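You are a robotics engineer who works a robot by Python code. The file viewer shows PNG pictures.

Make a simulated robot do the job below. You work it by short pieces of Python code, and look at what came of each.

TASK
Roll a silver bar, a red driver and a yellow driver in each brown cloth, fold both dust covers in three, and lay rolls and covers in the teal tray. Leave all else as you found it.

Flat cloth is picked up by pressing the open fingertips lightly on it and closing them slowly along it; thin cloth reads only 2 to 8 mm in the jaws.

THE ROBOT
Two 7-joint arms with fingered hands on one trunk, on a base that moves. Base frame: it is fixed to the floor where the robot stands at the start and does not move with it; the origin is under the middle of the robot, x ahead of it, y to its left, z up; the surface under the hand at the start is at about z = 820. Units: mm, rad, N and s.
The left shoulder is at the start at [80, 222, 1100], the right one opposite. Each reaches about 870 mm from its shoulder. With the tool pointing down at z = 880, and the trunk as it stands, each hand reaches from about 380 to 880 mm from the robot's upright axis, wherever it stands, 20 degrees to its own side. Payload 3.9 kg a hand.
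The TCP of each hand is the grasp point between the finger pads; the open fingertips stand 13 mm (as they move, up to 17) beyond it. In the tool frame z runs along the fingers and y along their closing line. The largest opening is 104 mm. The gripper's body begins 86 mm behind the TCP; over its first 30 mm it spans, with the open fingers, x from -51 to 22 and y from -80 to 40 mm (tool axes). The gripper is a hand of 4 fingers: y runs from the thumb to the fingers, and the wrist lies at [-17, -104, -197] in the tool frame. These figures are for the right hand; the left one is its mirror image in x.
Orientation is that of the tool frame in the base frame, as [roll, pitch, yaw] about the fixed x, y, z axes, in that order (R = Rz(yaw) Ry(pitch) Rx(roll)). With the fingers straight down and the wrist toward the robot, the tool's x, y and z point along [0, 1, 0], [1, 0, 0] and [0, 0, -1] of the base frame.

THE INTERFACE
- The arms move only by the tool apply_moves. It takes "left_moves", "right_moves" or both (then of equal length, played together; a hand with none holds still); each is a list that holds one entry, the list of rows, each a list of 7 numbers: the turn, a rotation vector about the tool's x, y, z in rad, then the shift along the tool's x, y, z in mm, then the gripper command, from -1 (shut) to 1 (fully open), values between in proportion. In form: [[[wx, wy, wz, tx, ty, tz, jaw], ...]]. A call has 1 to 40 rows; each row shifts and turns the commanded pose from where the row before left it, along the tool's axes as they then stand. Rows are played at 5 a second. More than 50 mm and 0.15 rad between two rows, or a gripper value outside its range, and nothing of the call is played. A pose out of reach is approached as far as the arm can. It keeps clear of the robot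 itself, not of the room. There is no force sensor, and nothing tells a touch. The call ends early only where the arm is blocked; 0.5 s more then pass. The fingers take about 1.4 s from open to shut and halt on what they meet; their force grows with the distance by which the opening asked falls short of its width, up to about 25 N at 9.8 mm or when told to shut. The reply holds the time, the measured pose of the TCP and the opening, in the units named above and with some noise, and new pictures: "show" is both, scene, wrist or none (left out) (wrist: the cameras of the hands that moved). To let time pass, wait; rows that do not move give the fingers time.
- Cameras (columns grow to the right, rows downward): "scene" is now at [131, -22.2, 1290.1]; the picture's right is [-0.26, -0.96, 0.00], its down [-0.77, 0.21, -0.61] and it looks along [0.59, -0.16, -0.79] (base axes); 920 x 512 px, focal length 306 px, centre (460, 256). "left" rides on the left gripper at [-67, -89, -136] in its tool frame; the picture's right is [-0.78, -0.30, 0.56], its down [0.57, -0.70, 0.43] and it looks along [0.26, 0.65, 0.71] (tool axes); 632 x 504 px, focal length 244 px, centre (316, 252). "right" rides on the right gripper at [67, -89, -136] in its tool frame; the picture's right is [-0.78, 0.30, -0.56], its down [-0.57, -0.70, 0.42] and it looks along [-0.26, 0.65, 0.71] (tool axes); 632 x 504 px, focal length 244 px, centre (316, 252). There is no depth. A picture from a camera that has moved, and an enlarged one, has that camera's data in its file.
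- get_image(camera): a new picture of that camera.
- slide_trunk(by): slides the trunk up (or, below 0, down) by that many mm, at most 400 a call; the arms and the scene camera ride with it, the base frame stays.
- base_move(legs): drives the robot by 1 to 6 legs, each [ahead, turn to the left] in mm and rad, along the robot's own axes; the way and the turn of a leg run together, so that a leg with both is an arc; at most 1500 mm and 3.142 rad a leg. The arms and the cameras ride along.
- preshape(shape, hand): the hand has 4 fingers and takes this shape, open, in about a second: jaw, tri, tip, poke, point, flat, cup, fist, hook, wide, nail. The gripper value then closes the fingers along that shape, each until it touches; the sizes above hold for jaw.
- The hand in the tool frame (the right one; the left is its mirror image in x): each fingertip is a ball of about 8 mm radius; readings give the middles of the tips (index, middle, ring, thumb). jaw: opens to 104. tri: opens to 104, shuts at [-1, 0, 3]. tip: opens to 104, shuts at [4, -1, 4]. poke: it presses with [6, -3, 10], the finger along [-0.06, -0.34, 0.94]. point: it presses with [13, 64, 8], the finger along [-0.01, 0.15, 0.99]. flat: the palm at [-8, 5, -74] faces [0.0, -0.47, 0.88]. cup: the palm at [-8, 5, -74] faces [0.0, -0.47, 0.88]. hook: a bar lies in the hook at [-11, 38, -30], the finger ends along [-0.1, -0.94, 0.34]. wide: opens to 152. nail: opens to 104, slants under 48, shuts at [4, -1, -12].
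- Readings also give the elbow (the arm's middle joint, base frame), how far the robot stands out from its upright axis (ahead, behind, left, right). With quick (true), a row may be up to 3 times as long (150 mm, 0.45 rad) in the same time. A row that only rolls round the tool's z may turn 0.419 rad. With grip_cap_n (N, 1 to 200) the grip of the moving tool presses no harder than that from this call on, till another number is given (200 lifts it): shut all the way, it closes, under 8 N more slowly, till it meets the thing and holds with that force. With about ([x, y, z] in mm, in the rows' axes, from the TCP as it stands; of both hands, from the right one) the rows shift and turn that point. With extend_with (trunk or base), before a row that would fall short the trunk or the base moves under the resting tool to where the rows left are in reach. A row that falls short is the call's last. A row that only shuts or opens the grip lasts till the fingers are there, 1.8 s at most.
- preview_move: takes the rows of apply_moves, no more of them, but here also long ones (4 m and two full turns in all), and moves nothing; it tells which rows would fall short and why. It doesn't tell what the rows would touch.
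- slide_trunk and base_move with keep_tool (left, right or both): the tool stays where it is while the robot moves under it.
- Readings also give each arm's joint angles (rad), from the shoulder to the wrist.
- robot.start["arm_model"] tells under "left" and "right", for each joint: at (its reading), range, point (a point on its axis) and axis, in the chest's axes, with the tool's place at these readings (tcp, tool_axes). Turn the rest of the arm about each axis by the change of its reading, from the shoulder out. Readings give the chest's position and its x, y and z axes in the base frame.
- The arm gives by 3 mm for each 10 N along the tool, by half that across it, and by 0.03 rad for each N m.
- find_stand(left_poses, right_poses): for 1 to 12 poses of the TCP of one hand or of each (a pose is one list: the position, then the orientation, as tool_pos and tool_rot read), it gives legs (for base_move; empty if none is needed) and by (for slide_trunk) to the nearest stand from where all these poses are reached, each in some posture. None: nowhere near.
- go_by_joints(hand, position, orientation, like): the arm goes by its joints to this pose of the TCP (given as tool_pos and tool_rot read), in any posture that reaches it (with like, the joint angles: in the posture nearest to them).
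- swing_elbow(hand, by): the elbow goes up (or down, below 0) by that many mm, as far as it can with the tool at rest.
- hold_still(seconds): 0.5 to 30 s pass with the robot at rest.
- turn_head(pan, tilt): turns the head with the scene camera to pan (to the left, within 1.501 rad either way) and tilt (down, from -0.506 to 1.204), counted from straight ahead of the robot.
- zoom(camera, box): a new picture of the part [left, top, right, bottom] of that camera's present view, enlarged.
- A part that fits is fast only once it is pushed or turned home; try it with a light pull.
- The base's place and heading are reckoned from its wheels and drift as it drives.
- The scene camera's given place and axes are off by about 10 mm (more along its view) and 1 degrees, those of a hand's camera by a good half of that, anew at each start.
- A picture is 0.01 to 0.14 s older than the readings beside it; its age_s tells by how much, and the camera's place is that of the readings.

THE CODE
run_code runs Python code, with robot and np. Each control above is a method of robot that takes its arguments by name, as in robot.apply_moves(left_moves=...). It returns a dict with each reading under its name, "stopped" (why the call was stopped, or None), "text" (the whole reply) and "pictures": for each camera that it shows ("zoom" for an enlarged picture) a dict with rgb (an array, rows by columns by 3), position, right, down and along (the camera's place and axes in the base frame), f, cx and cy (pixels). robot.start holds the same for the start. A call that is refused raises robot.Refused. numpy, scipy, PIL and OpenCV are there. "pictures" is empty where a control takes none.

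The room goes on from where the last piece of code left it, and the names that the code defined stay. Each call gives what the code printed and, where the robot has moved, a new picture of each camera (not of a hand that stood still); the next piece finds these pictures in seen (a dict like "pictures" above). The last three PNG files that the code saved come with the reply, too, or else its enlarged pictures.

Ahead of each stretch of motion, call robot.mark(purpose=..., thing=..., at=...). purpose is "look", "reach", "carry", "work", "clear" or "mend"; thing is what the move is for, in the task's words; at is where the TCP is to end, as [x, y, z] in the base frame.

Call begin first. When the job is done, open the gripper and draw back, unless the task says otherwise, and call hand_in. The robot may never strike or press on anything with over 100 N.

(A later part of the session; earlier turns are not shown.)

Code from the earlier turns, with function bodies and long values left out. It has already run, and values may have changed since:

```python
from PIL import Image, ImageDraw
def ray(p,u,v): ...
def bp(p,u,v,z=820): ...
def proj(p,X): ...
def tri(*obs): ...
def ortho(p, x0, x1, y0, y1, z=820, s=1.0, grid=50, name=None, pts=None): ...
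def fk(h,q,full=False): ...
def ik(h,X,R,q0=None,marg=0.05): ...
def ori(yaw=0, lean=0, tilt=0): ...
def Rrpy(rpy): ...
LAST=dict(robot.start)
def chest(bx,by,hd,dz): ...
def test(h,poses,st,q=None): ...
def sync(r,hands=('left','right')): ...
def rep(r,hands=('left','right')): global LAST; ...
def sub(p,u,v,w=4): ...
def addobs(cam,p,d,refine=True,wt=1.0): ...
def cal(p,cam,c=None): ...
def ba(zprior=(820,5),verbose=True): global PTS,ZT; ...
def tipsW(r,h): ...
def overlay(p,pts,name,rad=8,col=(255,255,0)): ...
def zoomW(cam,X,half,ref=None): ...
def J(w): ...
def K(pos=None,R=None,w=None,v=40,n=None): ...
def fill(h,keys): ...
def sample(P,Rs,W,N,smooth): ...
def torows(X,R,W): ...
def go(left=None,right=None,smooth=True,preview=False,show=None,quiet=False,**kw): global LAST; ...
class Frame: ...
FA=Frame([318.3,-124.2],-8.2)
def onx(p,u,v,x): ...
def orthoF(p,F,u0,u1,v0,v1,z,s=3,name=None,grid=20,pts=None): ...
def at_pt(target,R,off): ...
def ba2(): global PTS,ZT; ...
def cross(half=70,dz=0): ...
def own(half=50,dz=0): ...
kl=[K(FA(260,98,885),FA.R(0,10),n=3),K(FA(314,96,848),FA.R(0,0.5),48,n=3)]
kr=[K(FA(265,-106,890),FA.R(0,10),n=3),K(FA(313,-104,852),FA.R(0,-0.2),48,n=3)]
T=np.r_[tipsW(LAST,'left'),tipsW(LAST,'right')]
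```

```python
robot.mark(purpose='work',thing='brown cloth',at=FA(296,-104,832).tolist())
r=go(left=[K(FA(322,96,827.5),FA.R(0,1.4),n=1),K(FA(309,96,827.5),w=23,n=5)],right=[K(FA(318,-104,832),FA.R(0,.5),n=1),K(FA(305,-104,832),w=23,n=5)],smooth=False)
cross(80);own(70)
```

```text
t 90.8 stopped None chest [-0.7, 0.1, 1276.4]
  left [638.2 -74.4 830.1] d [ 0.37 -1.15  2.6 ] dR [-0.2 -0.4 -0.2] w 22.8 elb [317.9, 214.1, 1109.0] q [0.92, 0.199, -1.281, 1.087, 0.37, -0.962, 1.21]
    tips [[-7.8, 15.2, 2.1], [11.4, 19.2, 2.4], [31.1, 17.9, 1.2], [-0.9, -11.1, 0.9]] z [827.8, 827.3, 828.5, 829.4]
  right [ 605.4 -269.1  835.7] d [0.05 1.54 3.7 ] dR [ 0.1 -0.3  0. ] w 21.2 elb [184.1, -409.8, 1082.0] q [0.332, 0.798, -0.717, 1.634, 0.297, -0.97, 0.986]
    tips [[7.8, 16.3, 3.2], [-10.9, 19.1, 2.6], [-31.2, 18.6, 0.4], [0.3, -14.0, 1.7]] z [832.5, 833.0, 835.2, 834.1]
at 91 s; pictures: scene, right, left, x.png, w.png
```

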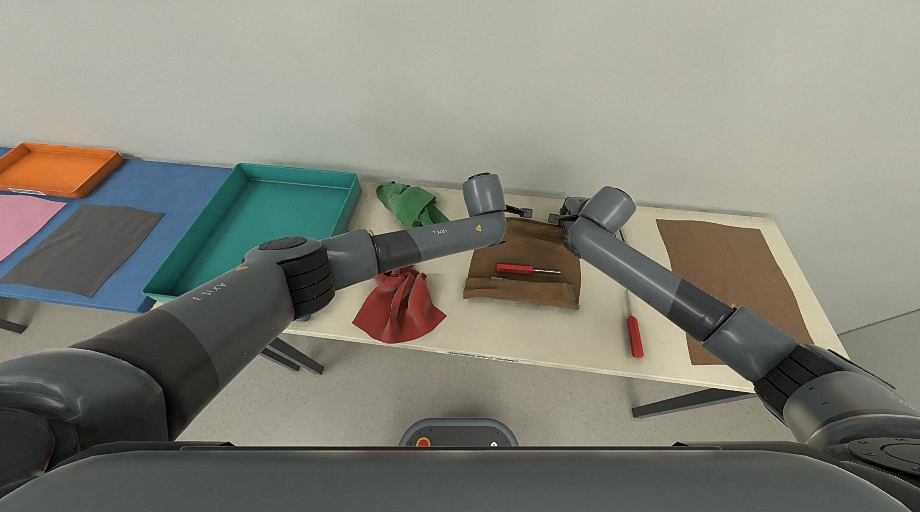

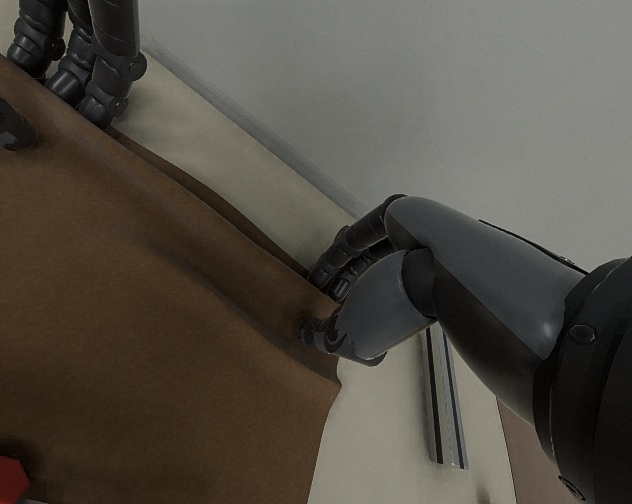

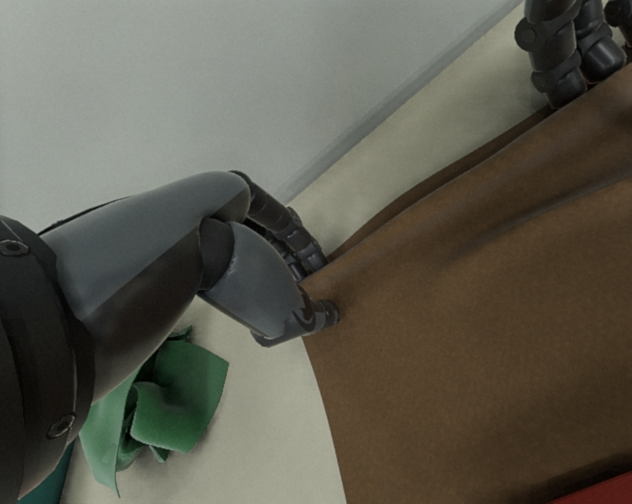

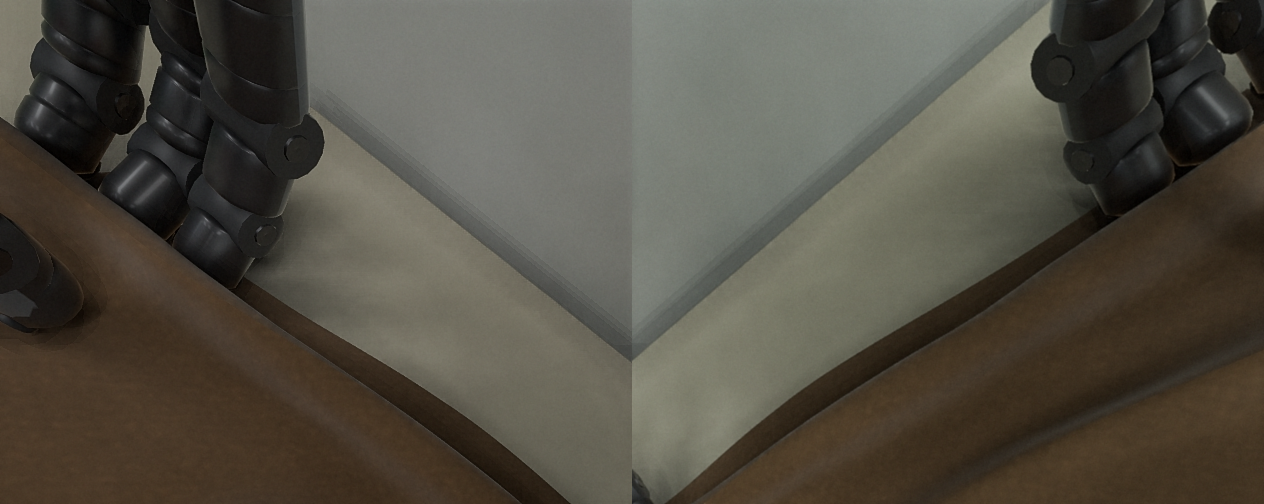

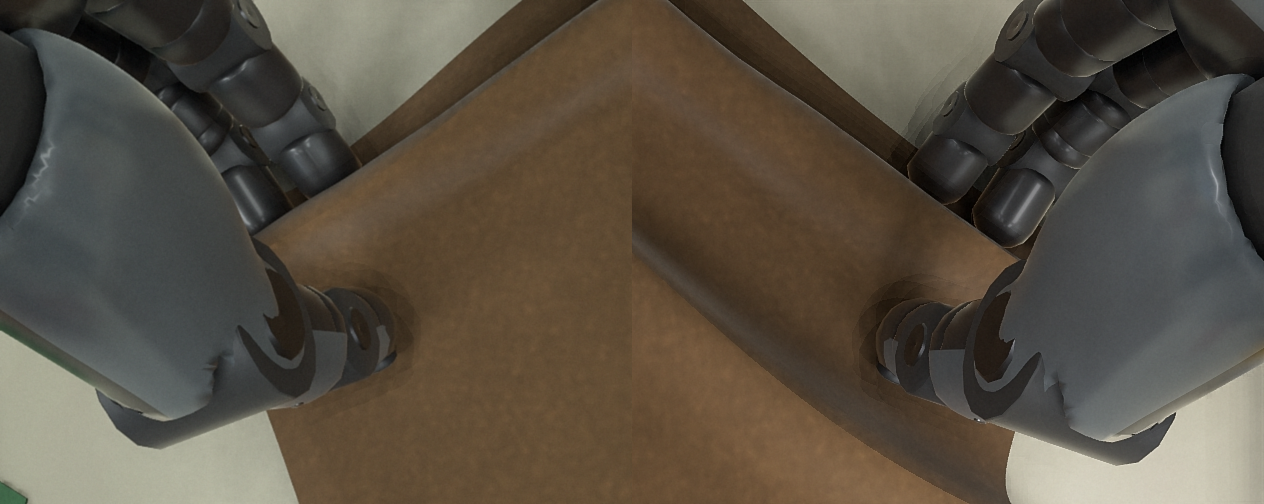

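```python
r=go(left=[K(FA(300,96,827.5),FA.R(0,1.4),w=4,n=4),K(w=0,n=1)],right=[K(FA(296,-104,831.5),FA.R(0,-.3),w=4,n=4),K(w=0,n=1)],smooth=False)
r=go(left=[K(FA(296,96,850),FA.R(0,-4),n=2)],right=[K(FA(292,-104,855),FA.R(0,-4),n=2)])
cross(80)
```

```text
t 93.3 stopped None chest [-1.5, 0.4, 1276.4]
  left [629.6 -73.7 830.6] d [ 0.67 -1.73  3.1 ] dR [-0.5 -0.4 -0.2] w 5.1 elb [315.1, 221.1, 1105.0] q [0.902, 0.216, -1.279, 1.133, 0.351, -0.981, 1.223]
    tips [[-7.2, 8.0, 3.0], [10.6, 5.7, 2.2], [29.7, 5.3, 0.7], [-1.3, -6.1, 1.3]] z [827.5, 828.2, 829.6, 829.4]
  right [ 595.4 -268.3  835.6] d [-1.04  1.05  4.1 ] dR [ 0.1 -0.3  0.1] w 7.1 elb [174.1, -413.1, 1081.0] q [0.297, 0.808, -0.712, 1.67, 0.265, -0.967, 1.004]
    tips [[8.2, 9.9, 3.0], [-11.0, 9.2, 3.1], [-30.2, 7.0, -0.1], [1.5, -3.9, 0.1]] z [832.7, 832.6, 835.7, 835.5]
t 94.5 stopped None chest [-0.3, -0.2, 1277.3]
  left [625.2 -72.3 850.1] d [ 0.23 -0.9   0.1 ] dR [-0.3 -0.2  0. ] w 1.8 elb [313.1, 242.1, 1104.0] q [0.876, 0.284, -1.299, 1.267, 0.225, -1.012, 1.323]
    tips [[-6.5, 8.0, 4.2], [11.2, 6.1, 2.9], [30.3, 2.8, 1.0], [0.1, -6.1, 1.5]] z [846.5, 847.6, 849.2, 848.2]
  right [ 591.5 -268.   856.9] d [-0.98  0.78  1.9 ] dR [-0.1  0.   0.1] w 3.7 elb [160.9, -420.0, 1082.9] q [0.25, 0.834, -0.682, 1.756, 0.192, -0.974, 1.042]
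    tips [[8.3, 9.3, 4.1], [-11.2, 7.8, 2.4], [-30.0, 4.0, 0.1], [0.6, -4.2, 1.3]] z [853.4, 855.1, 857.1, 855.3]
at 95 s; pictures: scene, right, left, x.png
```

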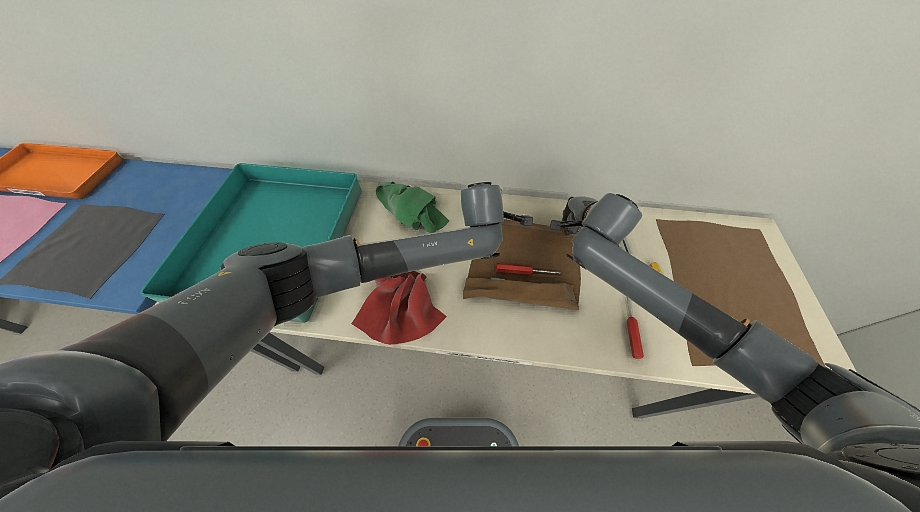

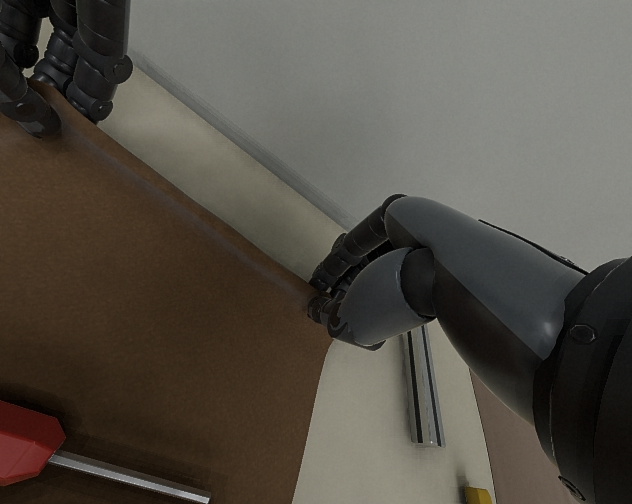

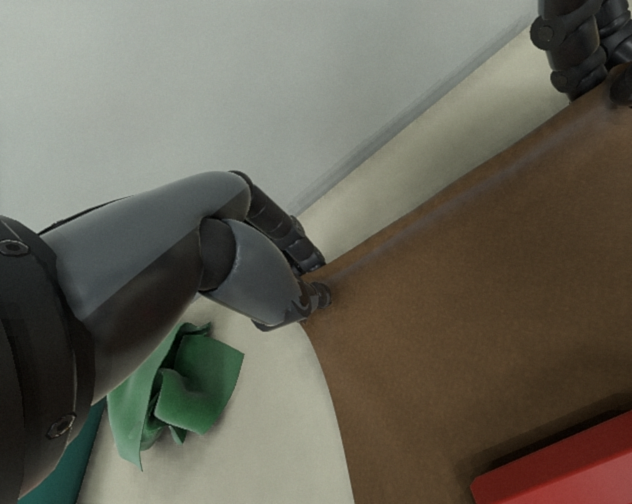

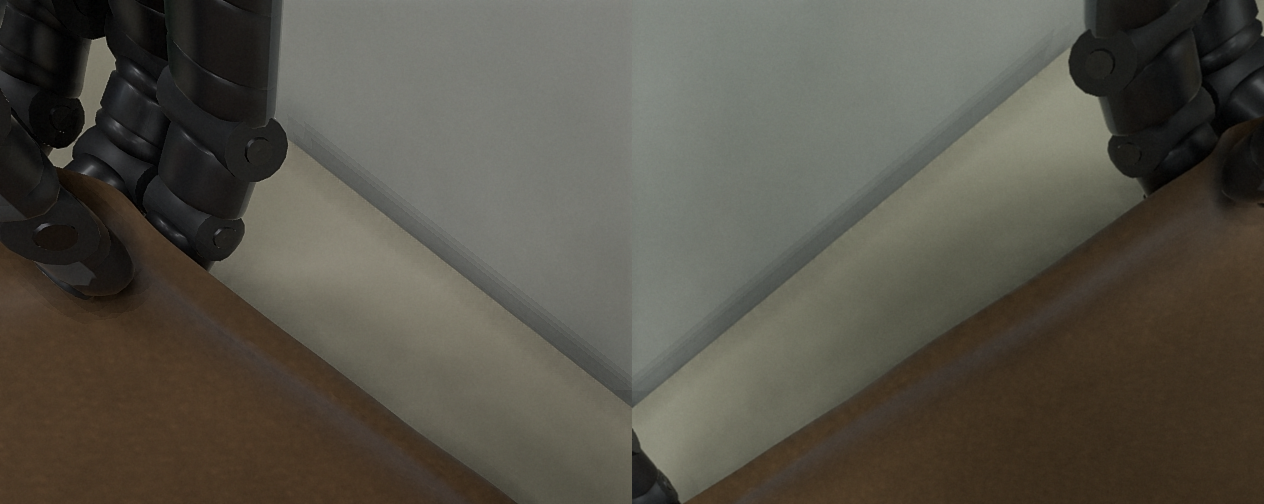

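```python
def tipk(F,u,v,hgt,lean,zc,n=None,w=None,yaw=0):
    R=F.R(yaw,lean);return K(F(u,v,zc-12.5+hgt)-12.5*R[:,2],R,w,n=n)
ZCL,ZCR=830,835
arc=[(270,72,-8,2),(232,107,-12,2),(163,138,-15,3),(94,126,-15,3),(52,80,-15,3),(42,42,-12,2),(52,12,-10,2)]
kl=[tipk(FA,u+2,97,h,l,ZCL,n) for u,h,l,n in arc];kr=[tipk(FA,u-2,-103,h,l,ZCR,n) for u,h,l,n in arc]
r=go(left=kl,right=kr,preview=True)
```

```text
17 rows: right hand would fall short: row 10 (row 10: joint 4 at its end (1 is at the shoulder); short by 16.0 mm and 0.0 rad; another posture of the arm reaches the last pose; with extend_with the robot looks for a place from which the rows are in reach)
left fingertips at the last pose, as now bent (base frame): [[391.0, -44.0, 839.0], [392.0, -26.0, 839.0], [391.0, -6.0, 841.0], [378.0, -35.0, 838.0]]
right fingertips at the last pose, as now bent (base frame): [[361.0, -226.0, 845.0], [357.0, -244.0, 846.0], [349.0, -262.0, 848.0], [347.0, -231.0, 846.0]]
at 95 s; pictures: scene
```

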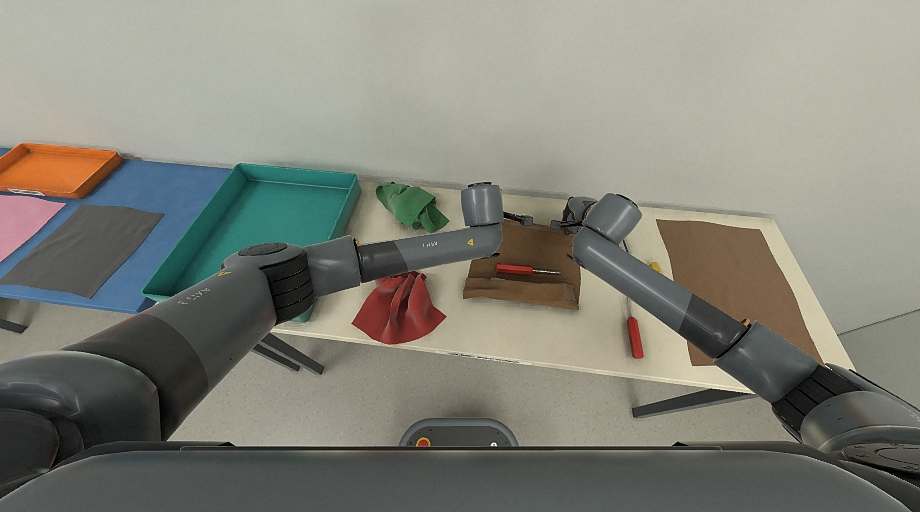

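```python
arc=[(270,72,-4,2),(232,107,-4,2),(163,136,-2,3),(100,118,0,3),(56,68,0,3),(44,38,-4,2),(52,12,-8,2)]
kl=[tipk(FA,u+2,97,h,l,ZCL,n) for u,h,l,n in arc];kr=[tipk(FA,u-2,-103,h,l,ZCR,n) for u,h,l,n in arc]
r=go(left=kl,right=kr,preview=True)
if 'every row' in r['text']:
    robot.mark(purpose='work',thing='brown cloth',at=kr[-1]['pos'].tolist())
    r=go(left=kl[:4],right=kr[:4])
    ZC=zoomW('scene',FA(130,0,850),110);Image.fromarray(ZC['rgb']).save('a.png')
```

```text
17 rows: every row is in reach
left fingertips at the last pose, as now bent (base frame): [[392.0, -44.0, 838.0], [392.0, -26.0, 839.0], [392.0, -6.0, 841.0], [379.0, -35.0, 838.0]]
right fingertips at the last pose, as now bent (base frame): [[362.0, -226.0, 845.0], [358.0, -244.0, 846.0], [350.0, -262.0, 848.0], [347.0, -231.0, 846.0]]
t 97.3 stopped None chest [-0.5, 1.0, 1277.3]
  left [432.4 -42.3 948. ] d [-0.69  0.44  0.  ] dR [-0.3 -0.5 -0.2] w 1.8 elb [275.2, 329.9, 1093.1] q [0.707, 0.564, -1.306, 2.159, 0.164, -1.587, 1.433]
    tips [[-6.5, 8.0, 4.2], [11.2, 6.1, 2.9], [30.3, 2.8, 1.0], [0.1, -6.1, 1.5]] z [943.9, 945.1, 946.9, 946.4]
  right [ 398.8 -238.5  954.5] d [-1.81  1.62  1.5 ] dR [-0.  -0.2 -0.2] w 3.7 elb [-7.0, -380.2, 1045.0] q [-0.354, 0.621, -0.361, 2.512, -0.003, -1.414, 0.752]
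    tips [[8.3, 9.3, 4.1], [-11.2, 7.8, 2.4], [-29.7, 2.9, -0.2], [0.6, -4.2, 1.3]] z [950.4, 952.1, 954.7, 953.2]
at 98 s; pictures: scene, right, left, a.png
```

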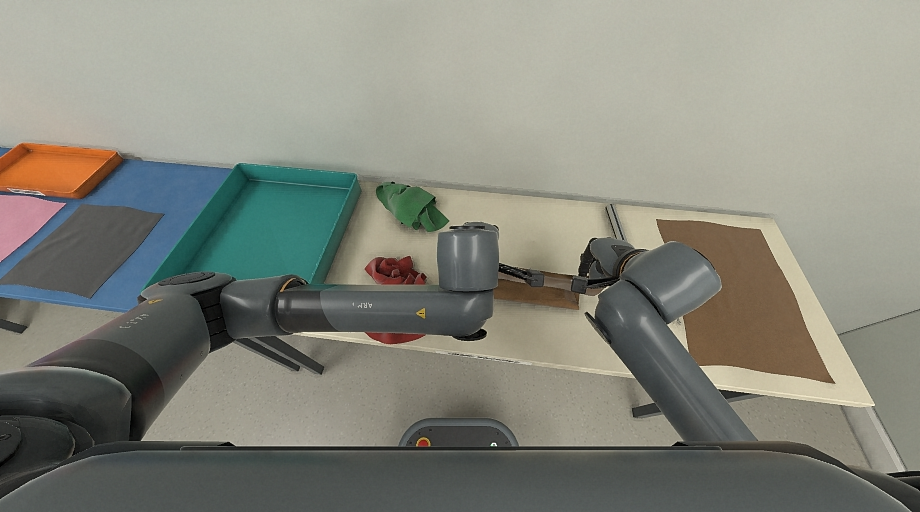

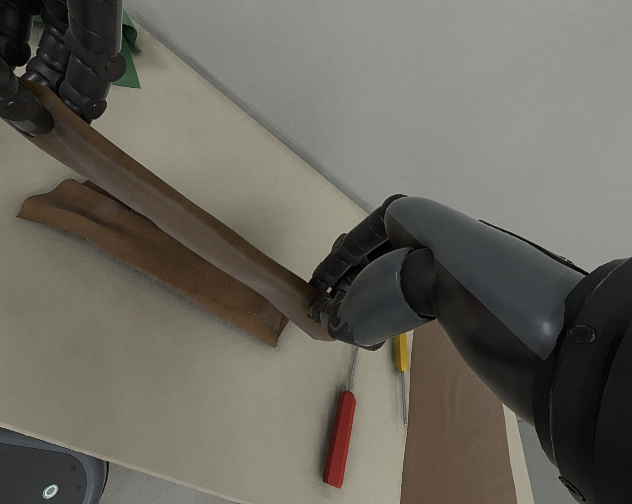

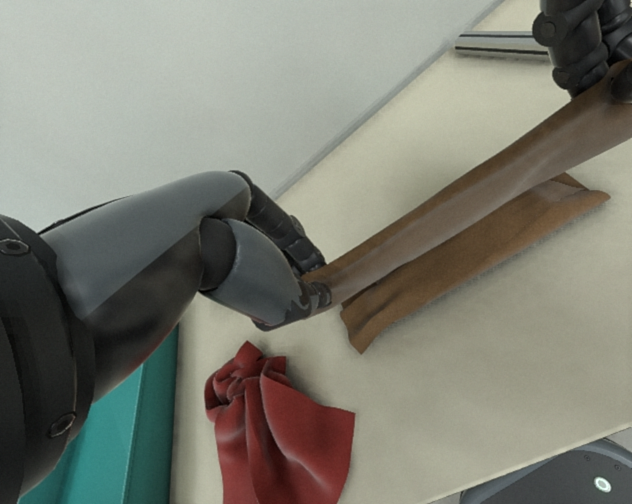

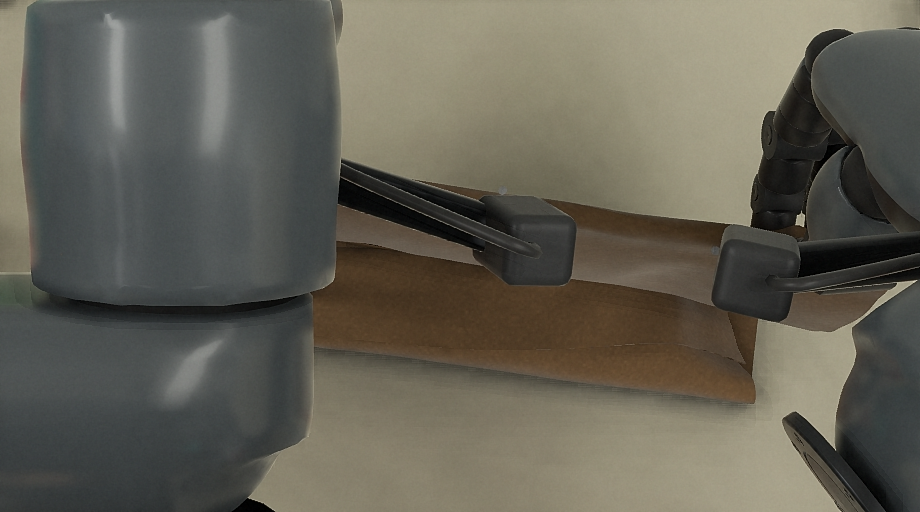

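```python
r=go(left=kl[4:6],right=kr[4:6])
ZC=zoomW('scene',FA(110,0,850),110);Image.fromarray(ZC['rgb']).save('a.png')
```

```text
t 99.5 stopped None chest [0.5, -0.0, 1276.4]
  left [377.1 -35.  867.5] d [ 0.3  -0.37 -0.47] dR [-0.2 -0.1 -0.2] w 1.8 elb [235.9, 344.9, 1066.1] q [0.569, 0.592, -1.534, 2.107, -0.155, -1.484, 1.59]
    tips [[-6.5, 8.0, 4.2], [11.2, 6.1, 2.9], [30.3, 2.8, 1.0], [0.1, -6.1, 1.5]] z [863.9, 865.0, 866.6, 865.6]
  right [ 343.2 -230.5  874.1] d [-1.12  1.51  1.13] dR [ 0.1 -0.  -0.1] w 3.7 elb [-103.0, -341.8, 1070.1] q [-0.688, 0.529, -0.466, 2.407, -0.351, -1.002, 0.794]
    tips [[8.3, 9.3, 4.1], [-11.2, 7.8, 2.4], [-29.7, 2.9, -0.2], [0.6, -4.2, 1.3]] z [870.7, 872.2, 874.4, 872.5]
at 101 s; pictures: scene, right, left, a.png
```

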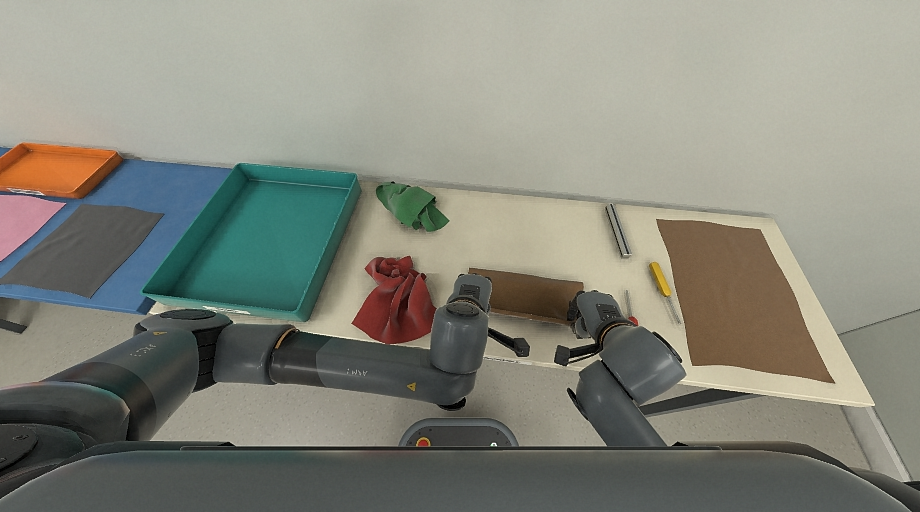

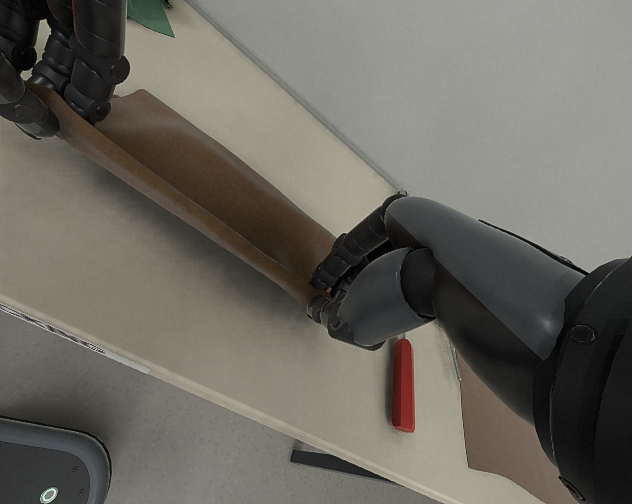

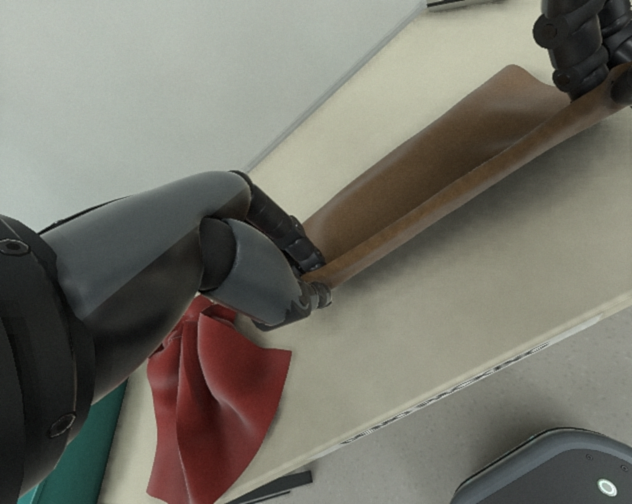

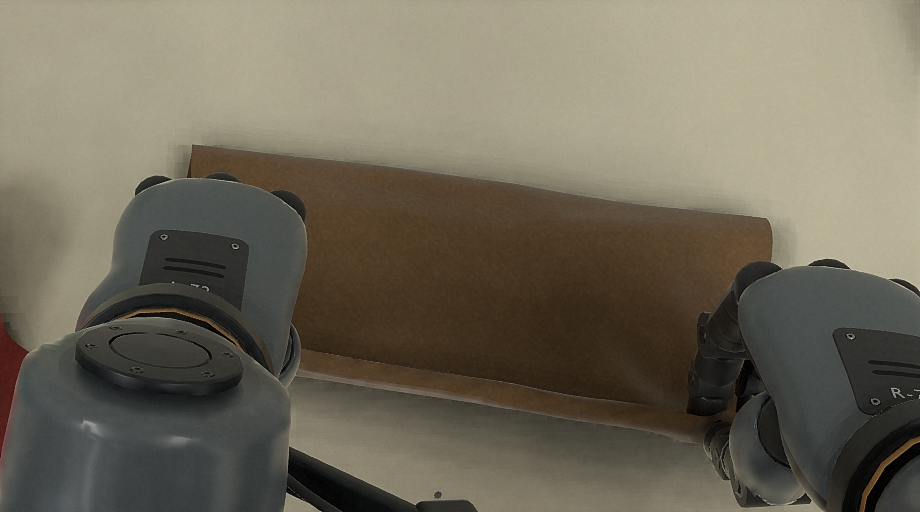

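```python
T=np.r_[tipsW(LAST,'left'),tipsW(LAST,'right')]
orthoF(ZC,FA,20,200,-150,150,834,s=3,name='a.png',pts=T)
orthoF(cal(seen['right'],'right'),FA,20,220,-150,150,842,s=3,name='b.png',pts=T)
```

```text
at 101 s; pictures: a.png, b.png
```

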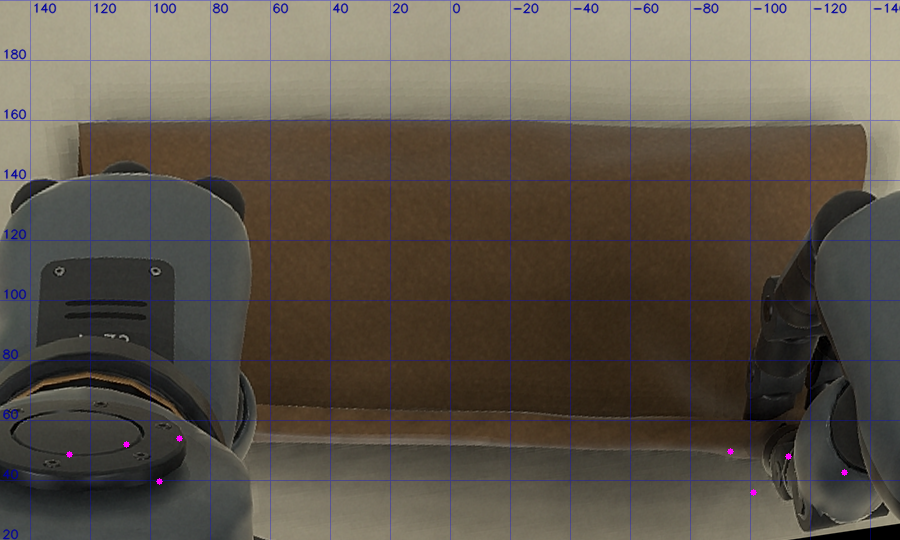

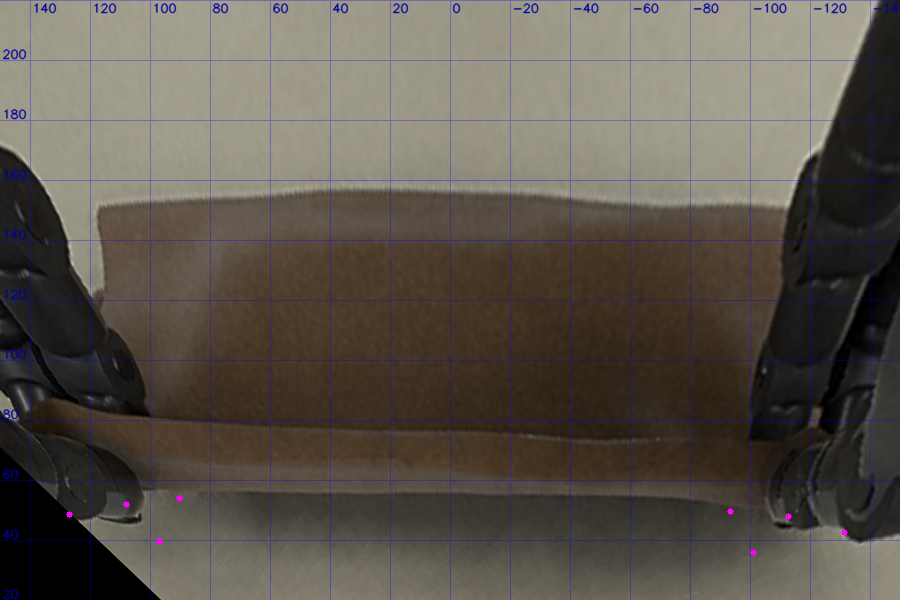

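```python
kl=[tipk(FA,38,97,22,-6,ZCL,2),tipk(FA,41,97,8,-8,ZCL,1)];kr=[tipk(FA,34,-103,22,-6,ZCR,2),tipk(FA,37,-103,8,-8,ZCR,1)]
r=go(left=kl,right=kr,quiet=True)
robot.mark(purpose='reach',thing='roll',at=FA(122,8,836).tolist())
kl=[K(kl[-1]['pos']+[0,0,4],w=30,n=2),K(FA(45,112,885),FA.R(0,0),40,n=2),K(FA(85,215,915),w=50,n=3),K(FA(100,255,925),w=50,n=3)]
kr=[K(kr[-1]['pos']+[0,0,4],w=30,n=2),K(FA(45,-103,885),FA.R(0,0),50,n=2),K(FA(95,-45,897),w=80,n=3),K(FA(122,6,880),w=92,n=3)]
r=go(left=kl,right=kr)
ZC=zoomW('scene',FA(110,0,850),120);Image.fromarray(ZC['rgb']).save('a.png')
```

```text
t 105.9 stopped None chest [0.1, 0.2, 1277.2]
  left [454.1 115.1 924.1] d [ 0.45  1.17 -0.9 ] dR [-0.1 -0.2  0. ] w 47.6 elb [203.9, 459.0, 1165.8] q [0.555, 1.122, -1.22, 2.33, 0.215, -1.196, 1.381]
    tips [[-9.8, 33.4, 4.1], [11.6, 32.7, 4.5], [32.4, 32.3, 1.9], [-0.2, -34.0, 2.9]] z [920.1, 919.7, 922.3, 921.1]
  right [ 439.5 -134.2  880.7] d [-0.41  1.46  0.7 ] dR [-0.2  0.1 -0.2] w 85.8 elb [40.0, -300.0, 997.8] q [-0.173, 0.332, -0.646, 2.15, -0.307, -1.368, 0.826]
    tips [[10.7, 48.4, 3.8], [-10.9, 48.8, 4.0], [-33.6, 48.2, 0.7], [0.2, -49.7, 3.7]] z [876.8, 876.7, 880.0, 877.1]
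at 106 s; pictures: scene, right, left, a.png
```

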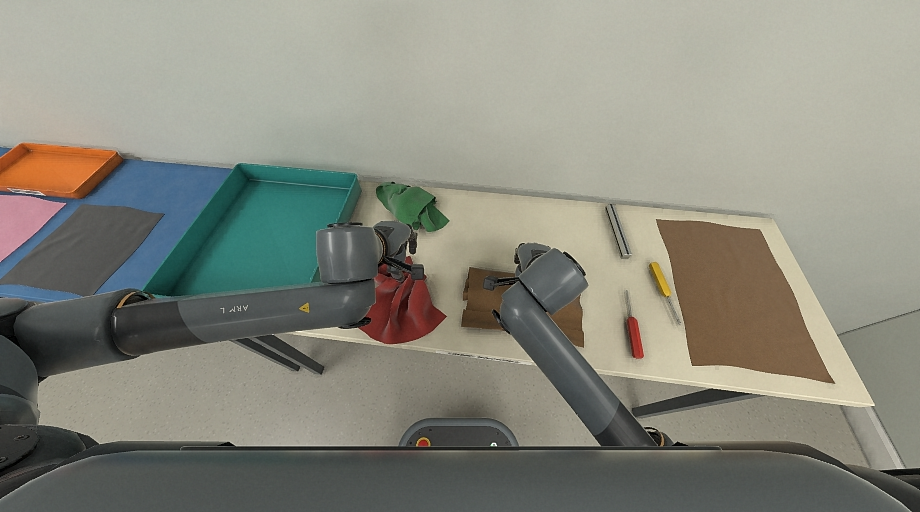

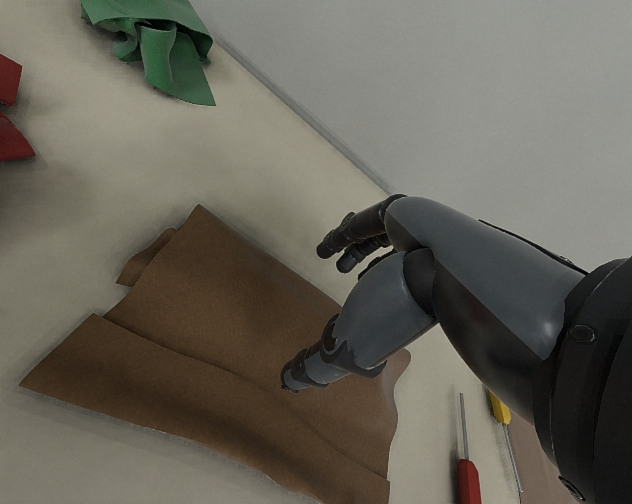

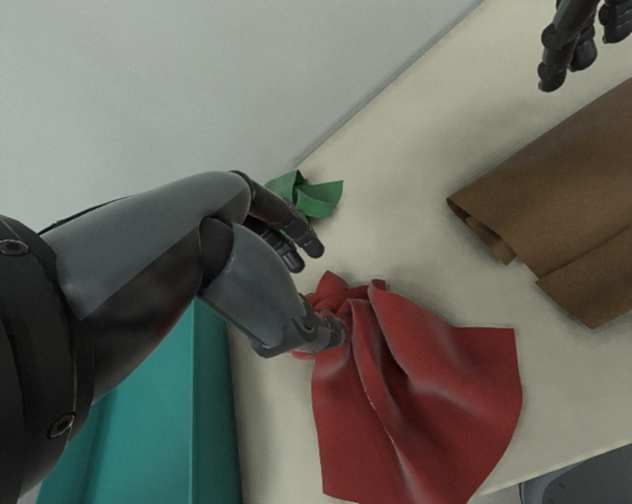

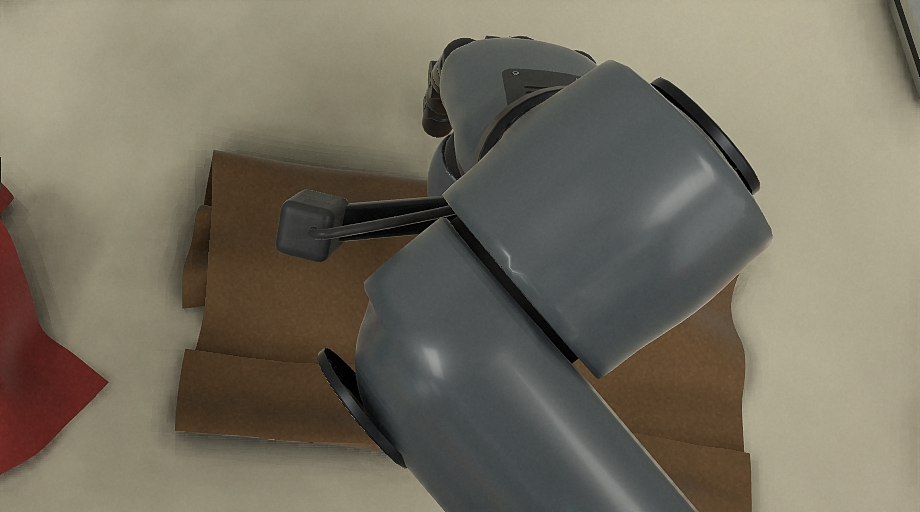

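```python
T=np.r_[tipsW(LAST,'right')]
orthoF(ZC,FA,0,200,-150,150,828,s=3,name='a.png',pts=T)
orthoF(cal(seen['right'],'right'),FA,0,220,-150,150,830,s=3,name='b.png',pts=T)
ZL=zoomW('left',FA(110,120,835),70);Image.fromarray(ZL['rgb']).save('c.png')
```

```text
at 106 s; pictures: a.png, b.png, c.png
```

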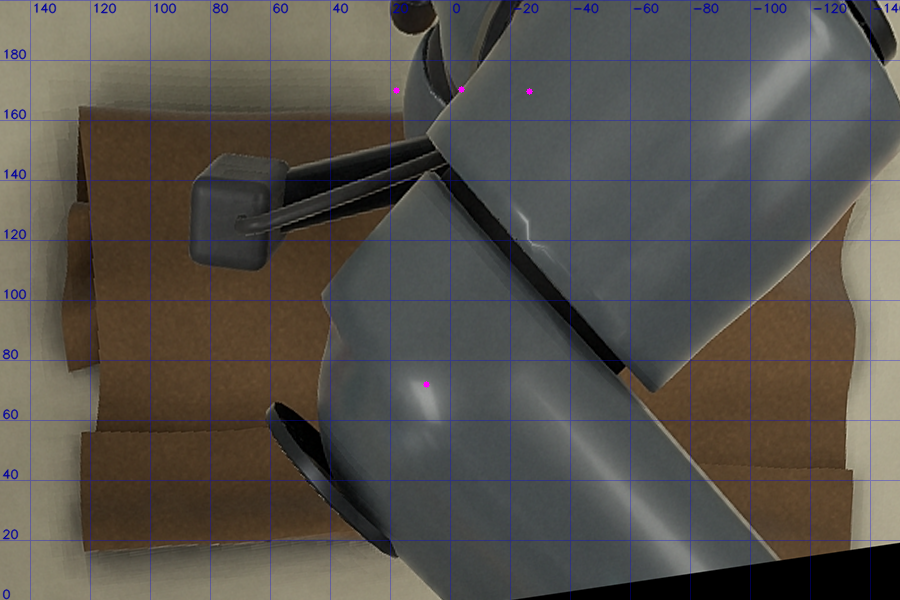

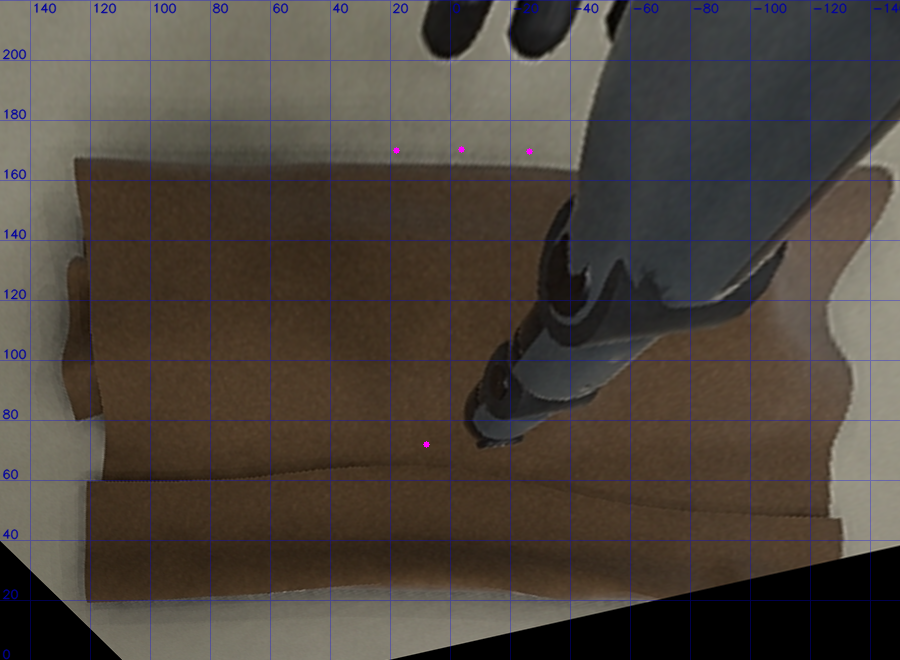

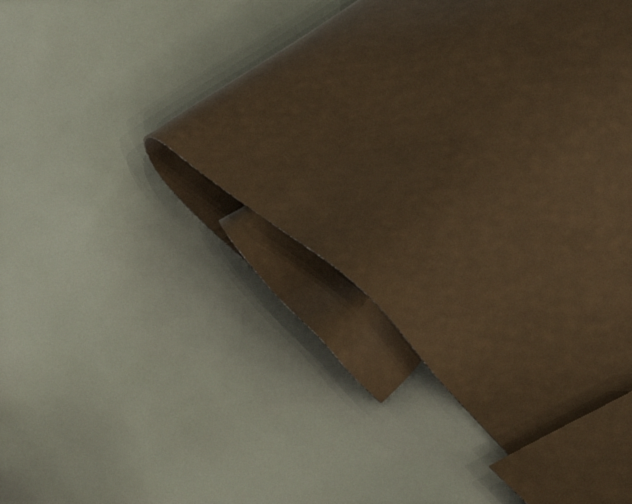

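```python
r=go(right=[K(FA(124,6,855),w=86,n=2),K(FA(124,6,836),n=3)])
robot.mark(purpose='work',thing='roll',at=FA(124,6,836).tolist())
r=go(right=[K(FA(123,6,836),w=62,n=4),K(w=0,n=1)],grip_cap_n=7)
ZL=zoomW('left',FA(120,40,845),100);Image.fromarray(ZL['rgb']).save('c.png')
```

```text
t 107.5 stopped None chest [-0.0, 0.1, 1277.2]
  right [ 440.8 -135.2  836.7] d [-1.09  0.75  0.7 ] dR [-0.1  0.1 -0.1] w 84.4 elb [31.8, -300.1, 998.9] q [-0.197, 0.333, -0.653, 2.033, -0.335, -1.237, 0.871]
    tips [[11.2, 48.2, 3.5], [-10.9, 48.8, 4.0], [-33.7, 49.1, 0.8], [0.0, -46.0, 4.1]] z [833.1, 832.6, 835.9, 832.7]
t 109.6 stopped None chest [-0.0, 0.1, 1277.2]
  right [ 440.1 -135.4  836.6] d [-0.8  0.4  0.6] dR [-0.1  0.1 -0.2] w 64.6 elb [31.8, -300.1, 998.9] q [-0.201, 0.333, -0.653, 2.035, -0.337, -1.236, 0.871]
    tips [[10.6, 39.8, 4.8], [-10.7, 40.4, 4.6], [-32.9, 37.3, 1.3], [0.2, -38.3, 2.8]] z [831.8, 832.0, 835.3, 833.8]
at 110 s; pictures: scene, right, c.png
```

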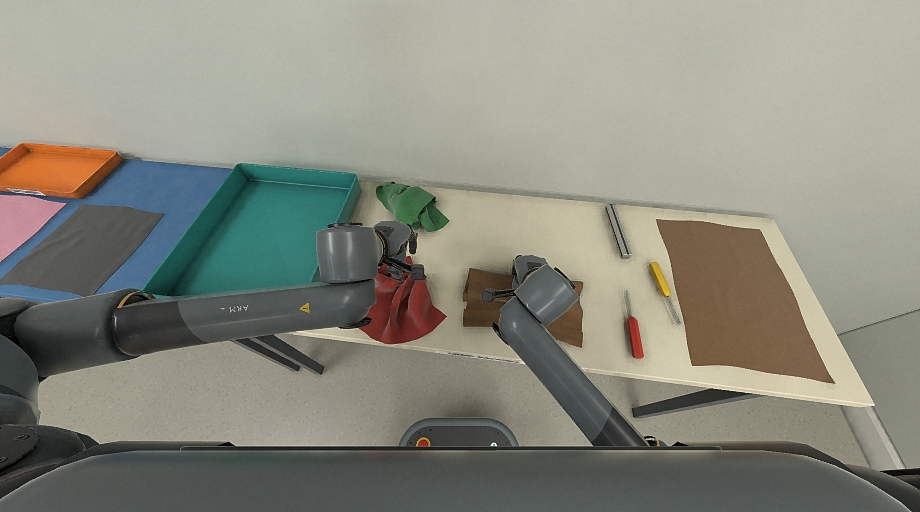

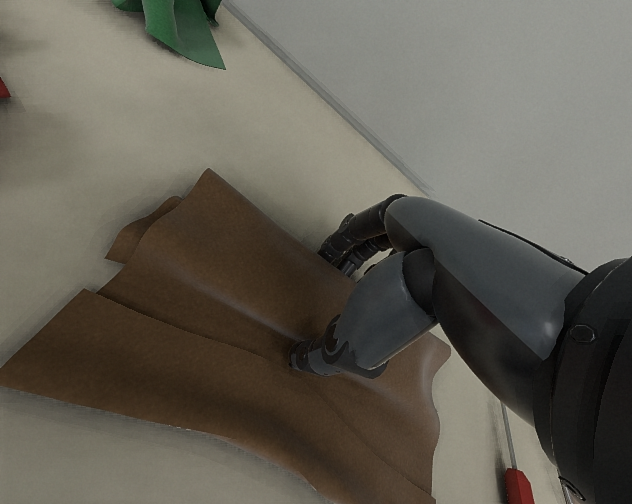

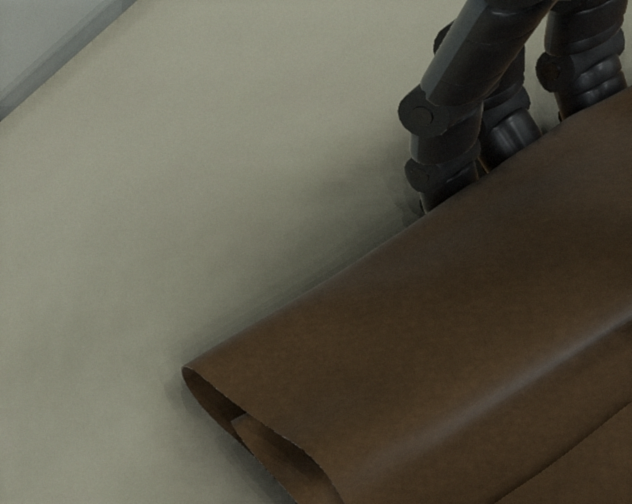

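```python
z=zoomW('right',tipsW(LAST,'right')[3],40);Image.fromarray(z['rgb']).save('a.png')
r=go(right=[K(w=0,n=2),K(FA(126,6,848),n=2),K(FA(140,6,875),n=3)],grip_cap_n=12)
ZL=zoomW('left',FA(130,20,860),120);Image.fromarray(ZL['rgb']).save('c.png')
```

```text
t 112.5 stopped None chest [0.2, 0.0, 1277.7]
  right [ 458.1 -137.5  875.3] d [0.38 0.73 0.3 ] dR [-0.1  0.1 -0.2] w 15.9 elb [55.0, -300.1, 998.0] q [-0.126, 0.328, -0.623, 2.094, -0.272, -1.349, 0.824]
    tips [[7.3, 10.9, 2.9], [-11.0, 15.0, 3.4], [-31.5, 12.3, -0.3], [0.9, -6.8, -0.4]] z [872.4, 871.9, 875.6, 875.7]
at 113 s; pictures: scene, right, a.png, c.png
```

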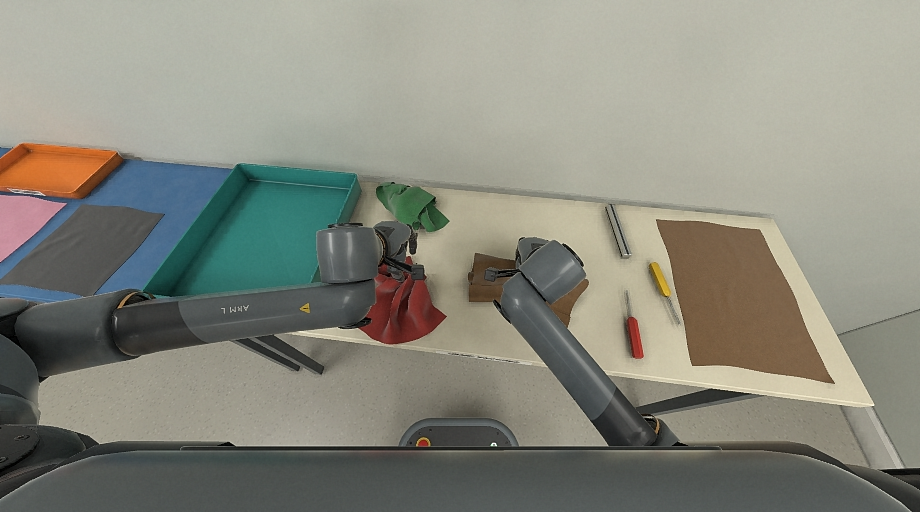

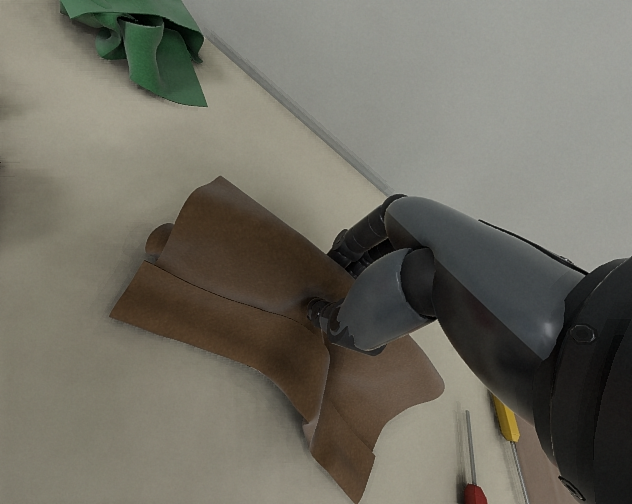

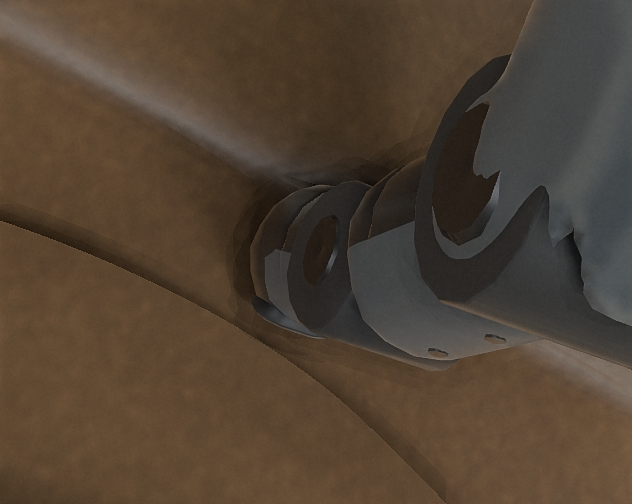

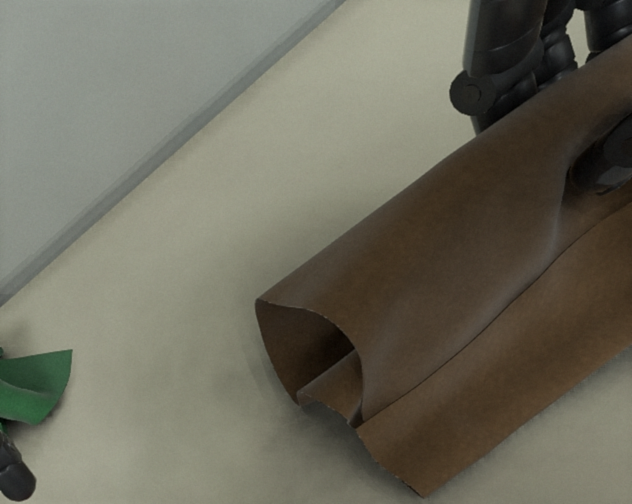

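```python
ZL=zoomW('left',FA(130,110,840),65);ZR=zoomW('right',FA(125,60,840),110)
Image.fromarray(np.hstack([ZL['rgb'],ZR['rgb']])).save('a.png')
ZC=zoomW('scene',FA(130,0,850),110);Image.fromarray(ZC['rgb']).save('b.png')
ZR2=zoomW('right',FA(110,-70,840),110);ZL2=zoomW('left',FA(130,30,850),150)
Image.fromarray(np.hstack([ZL2['rgb'],ZR2['rgb']])).save('c.png')
```

```text
at 113 s; pictures: a.png, b.png, c.png
```

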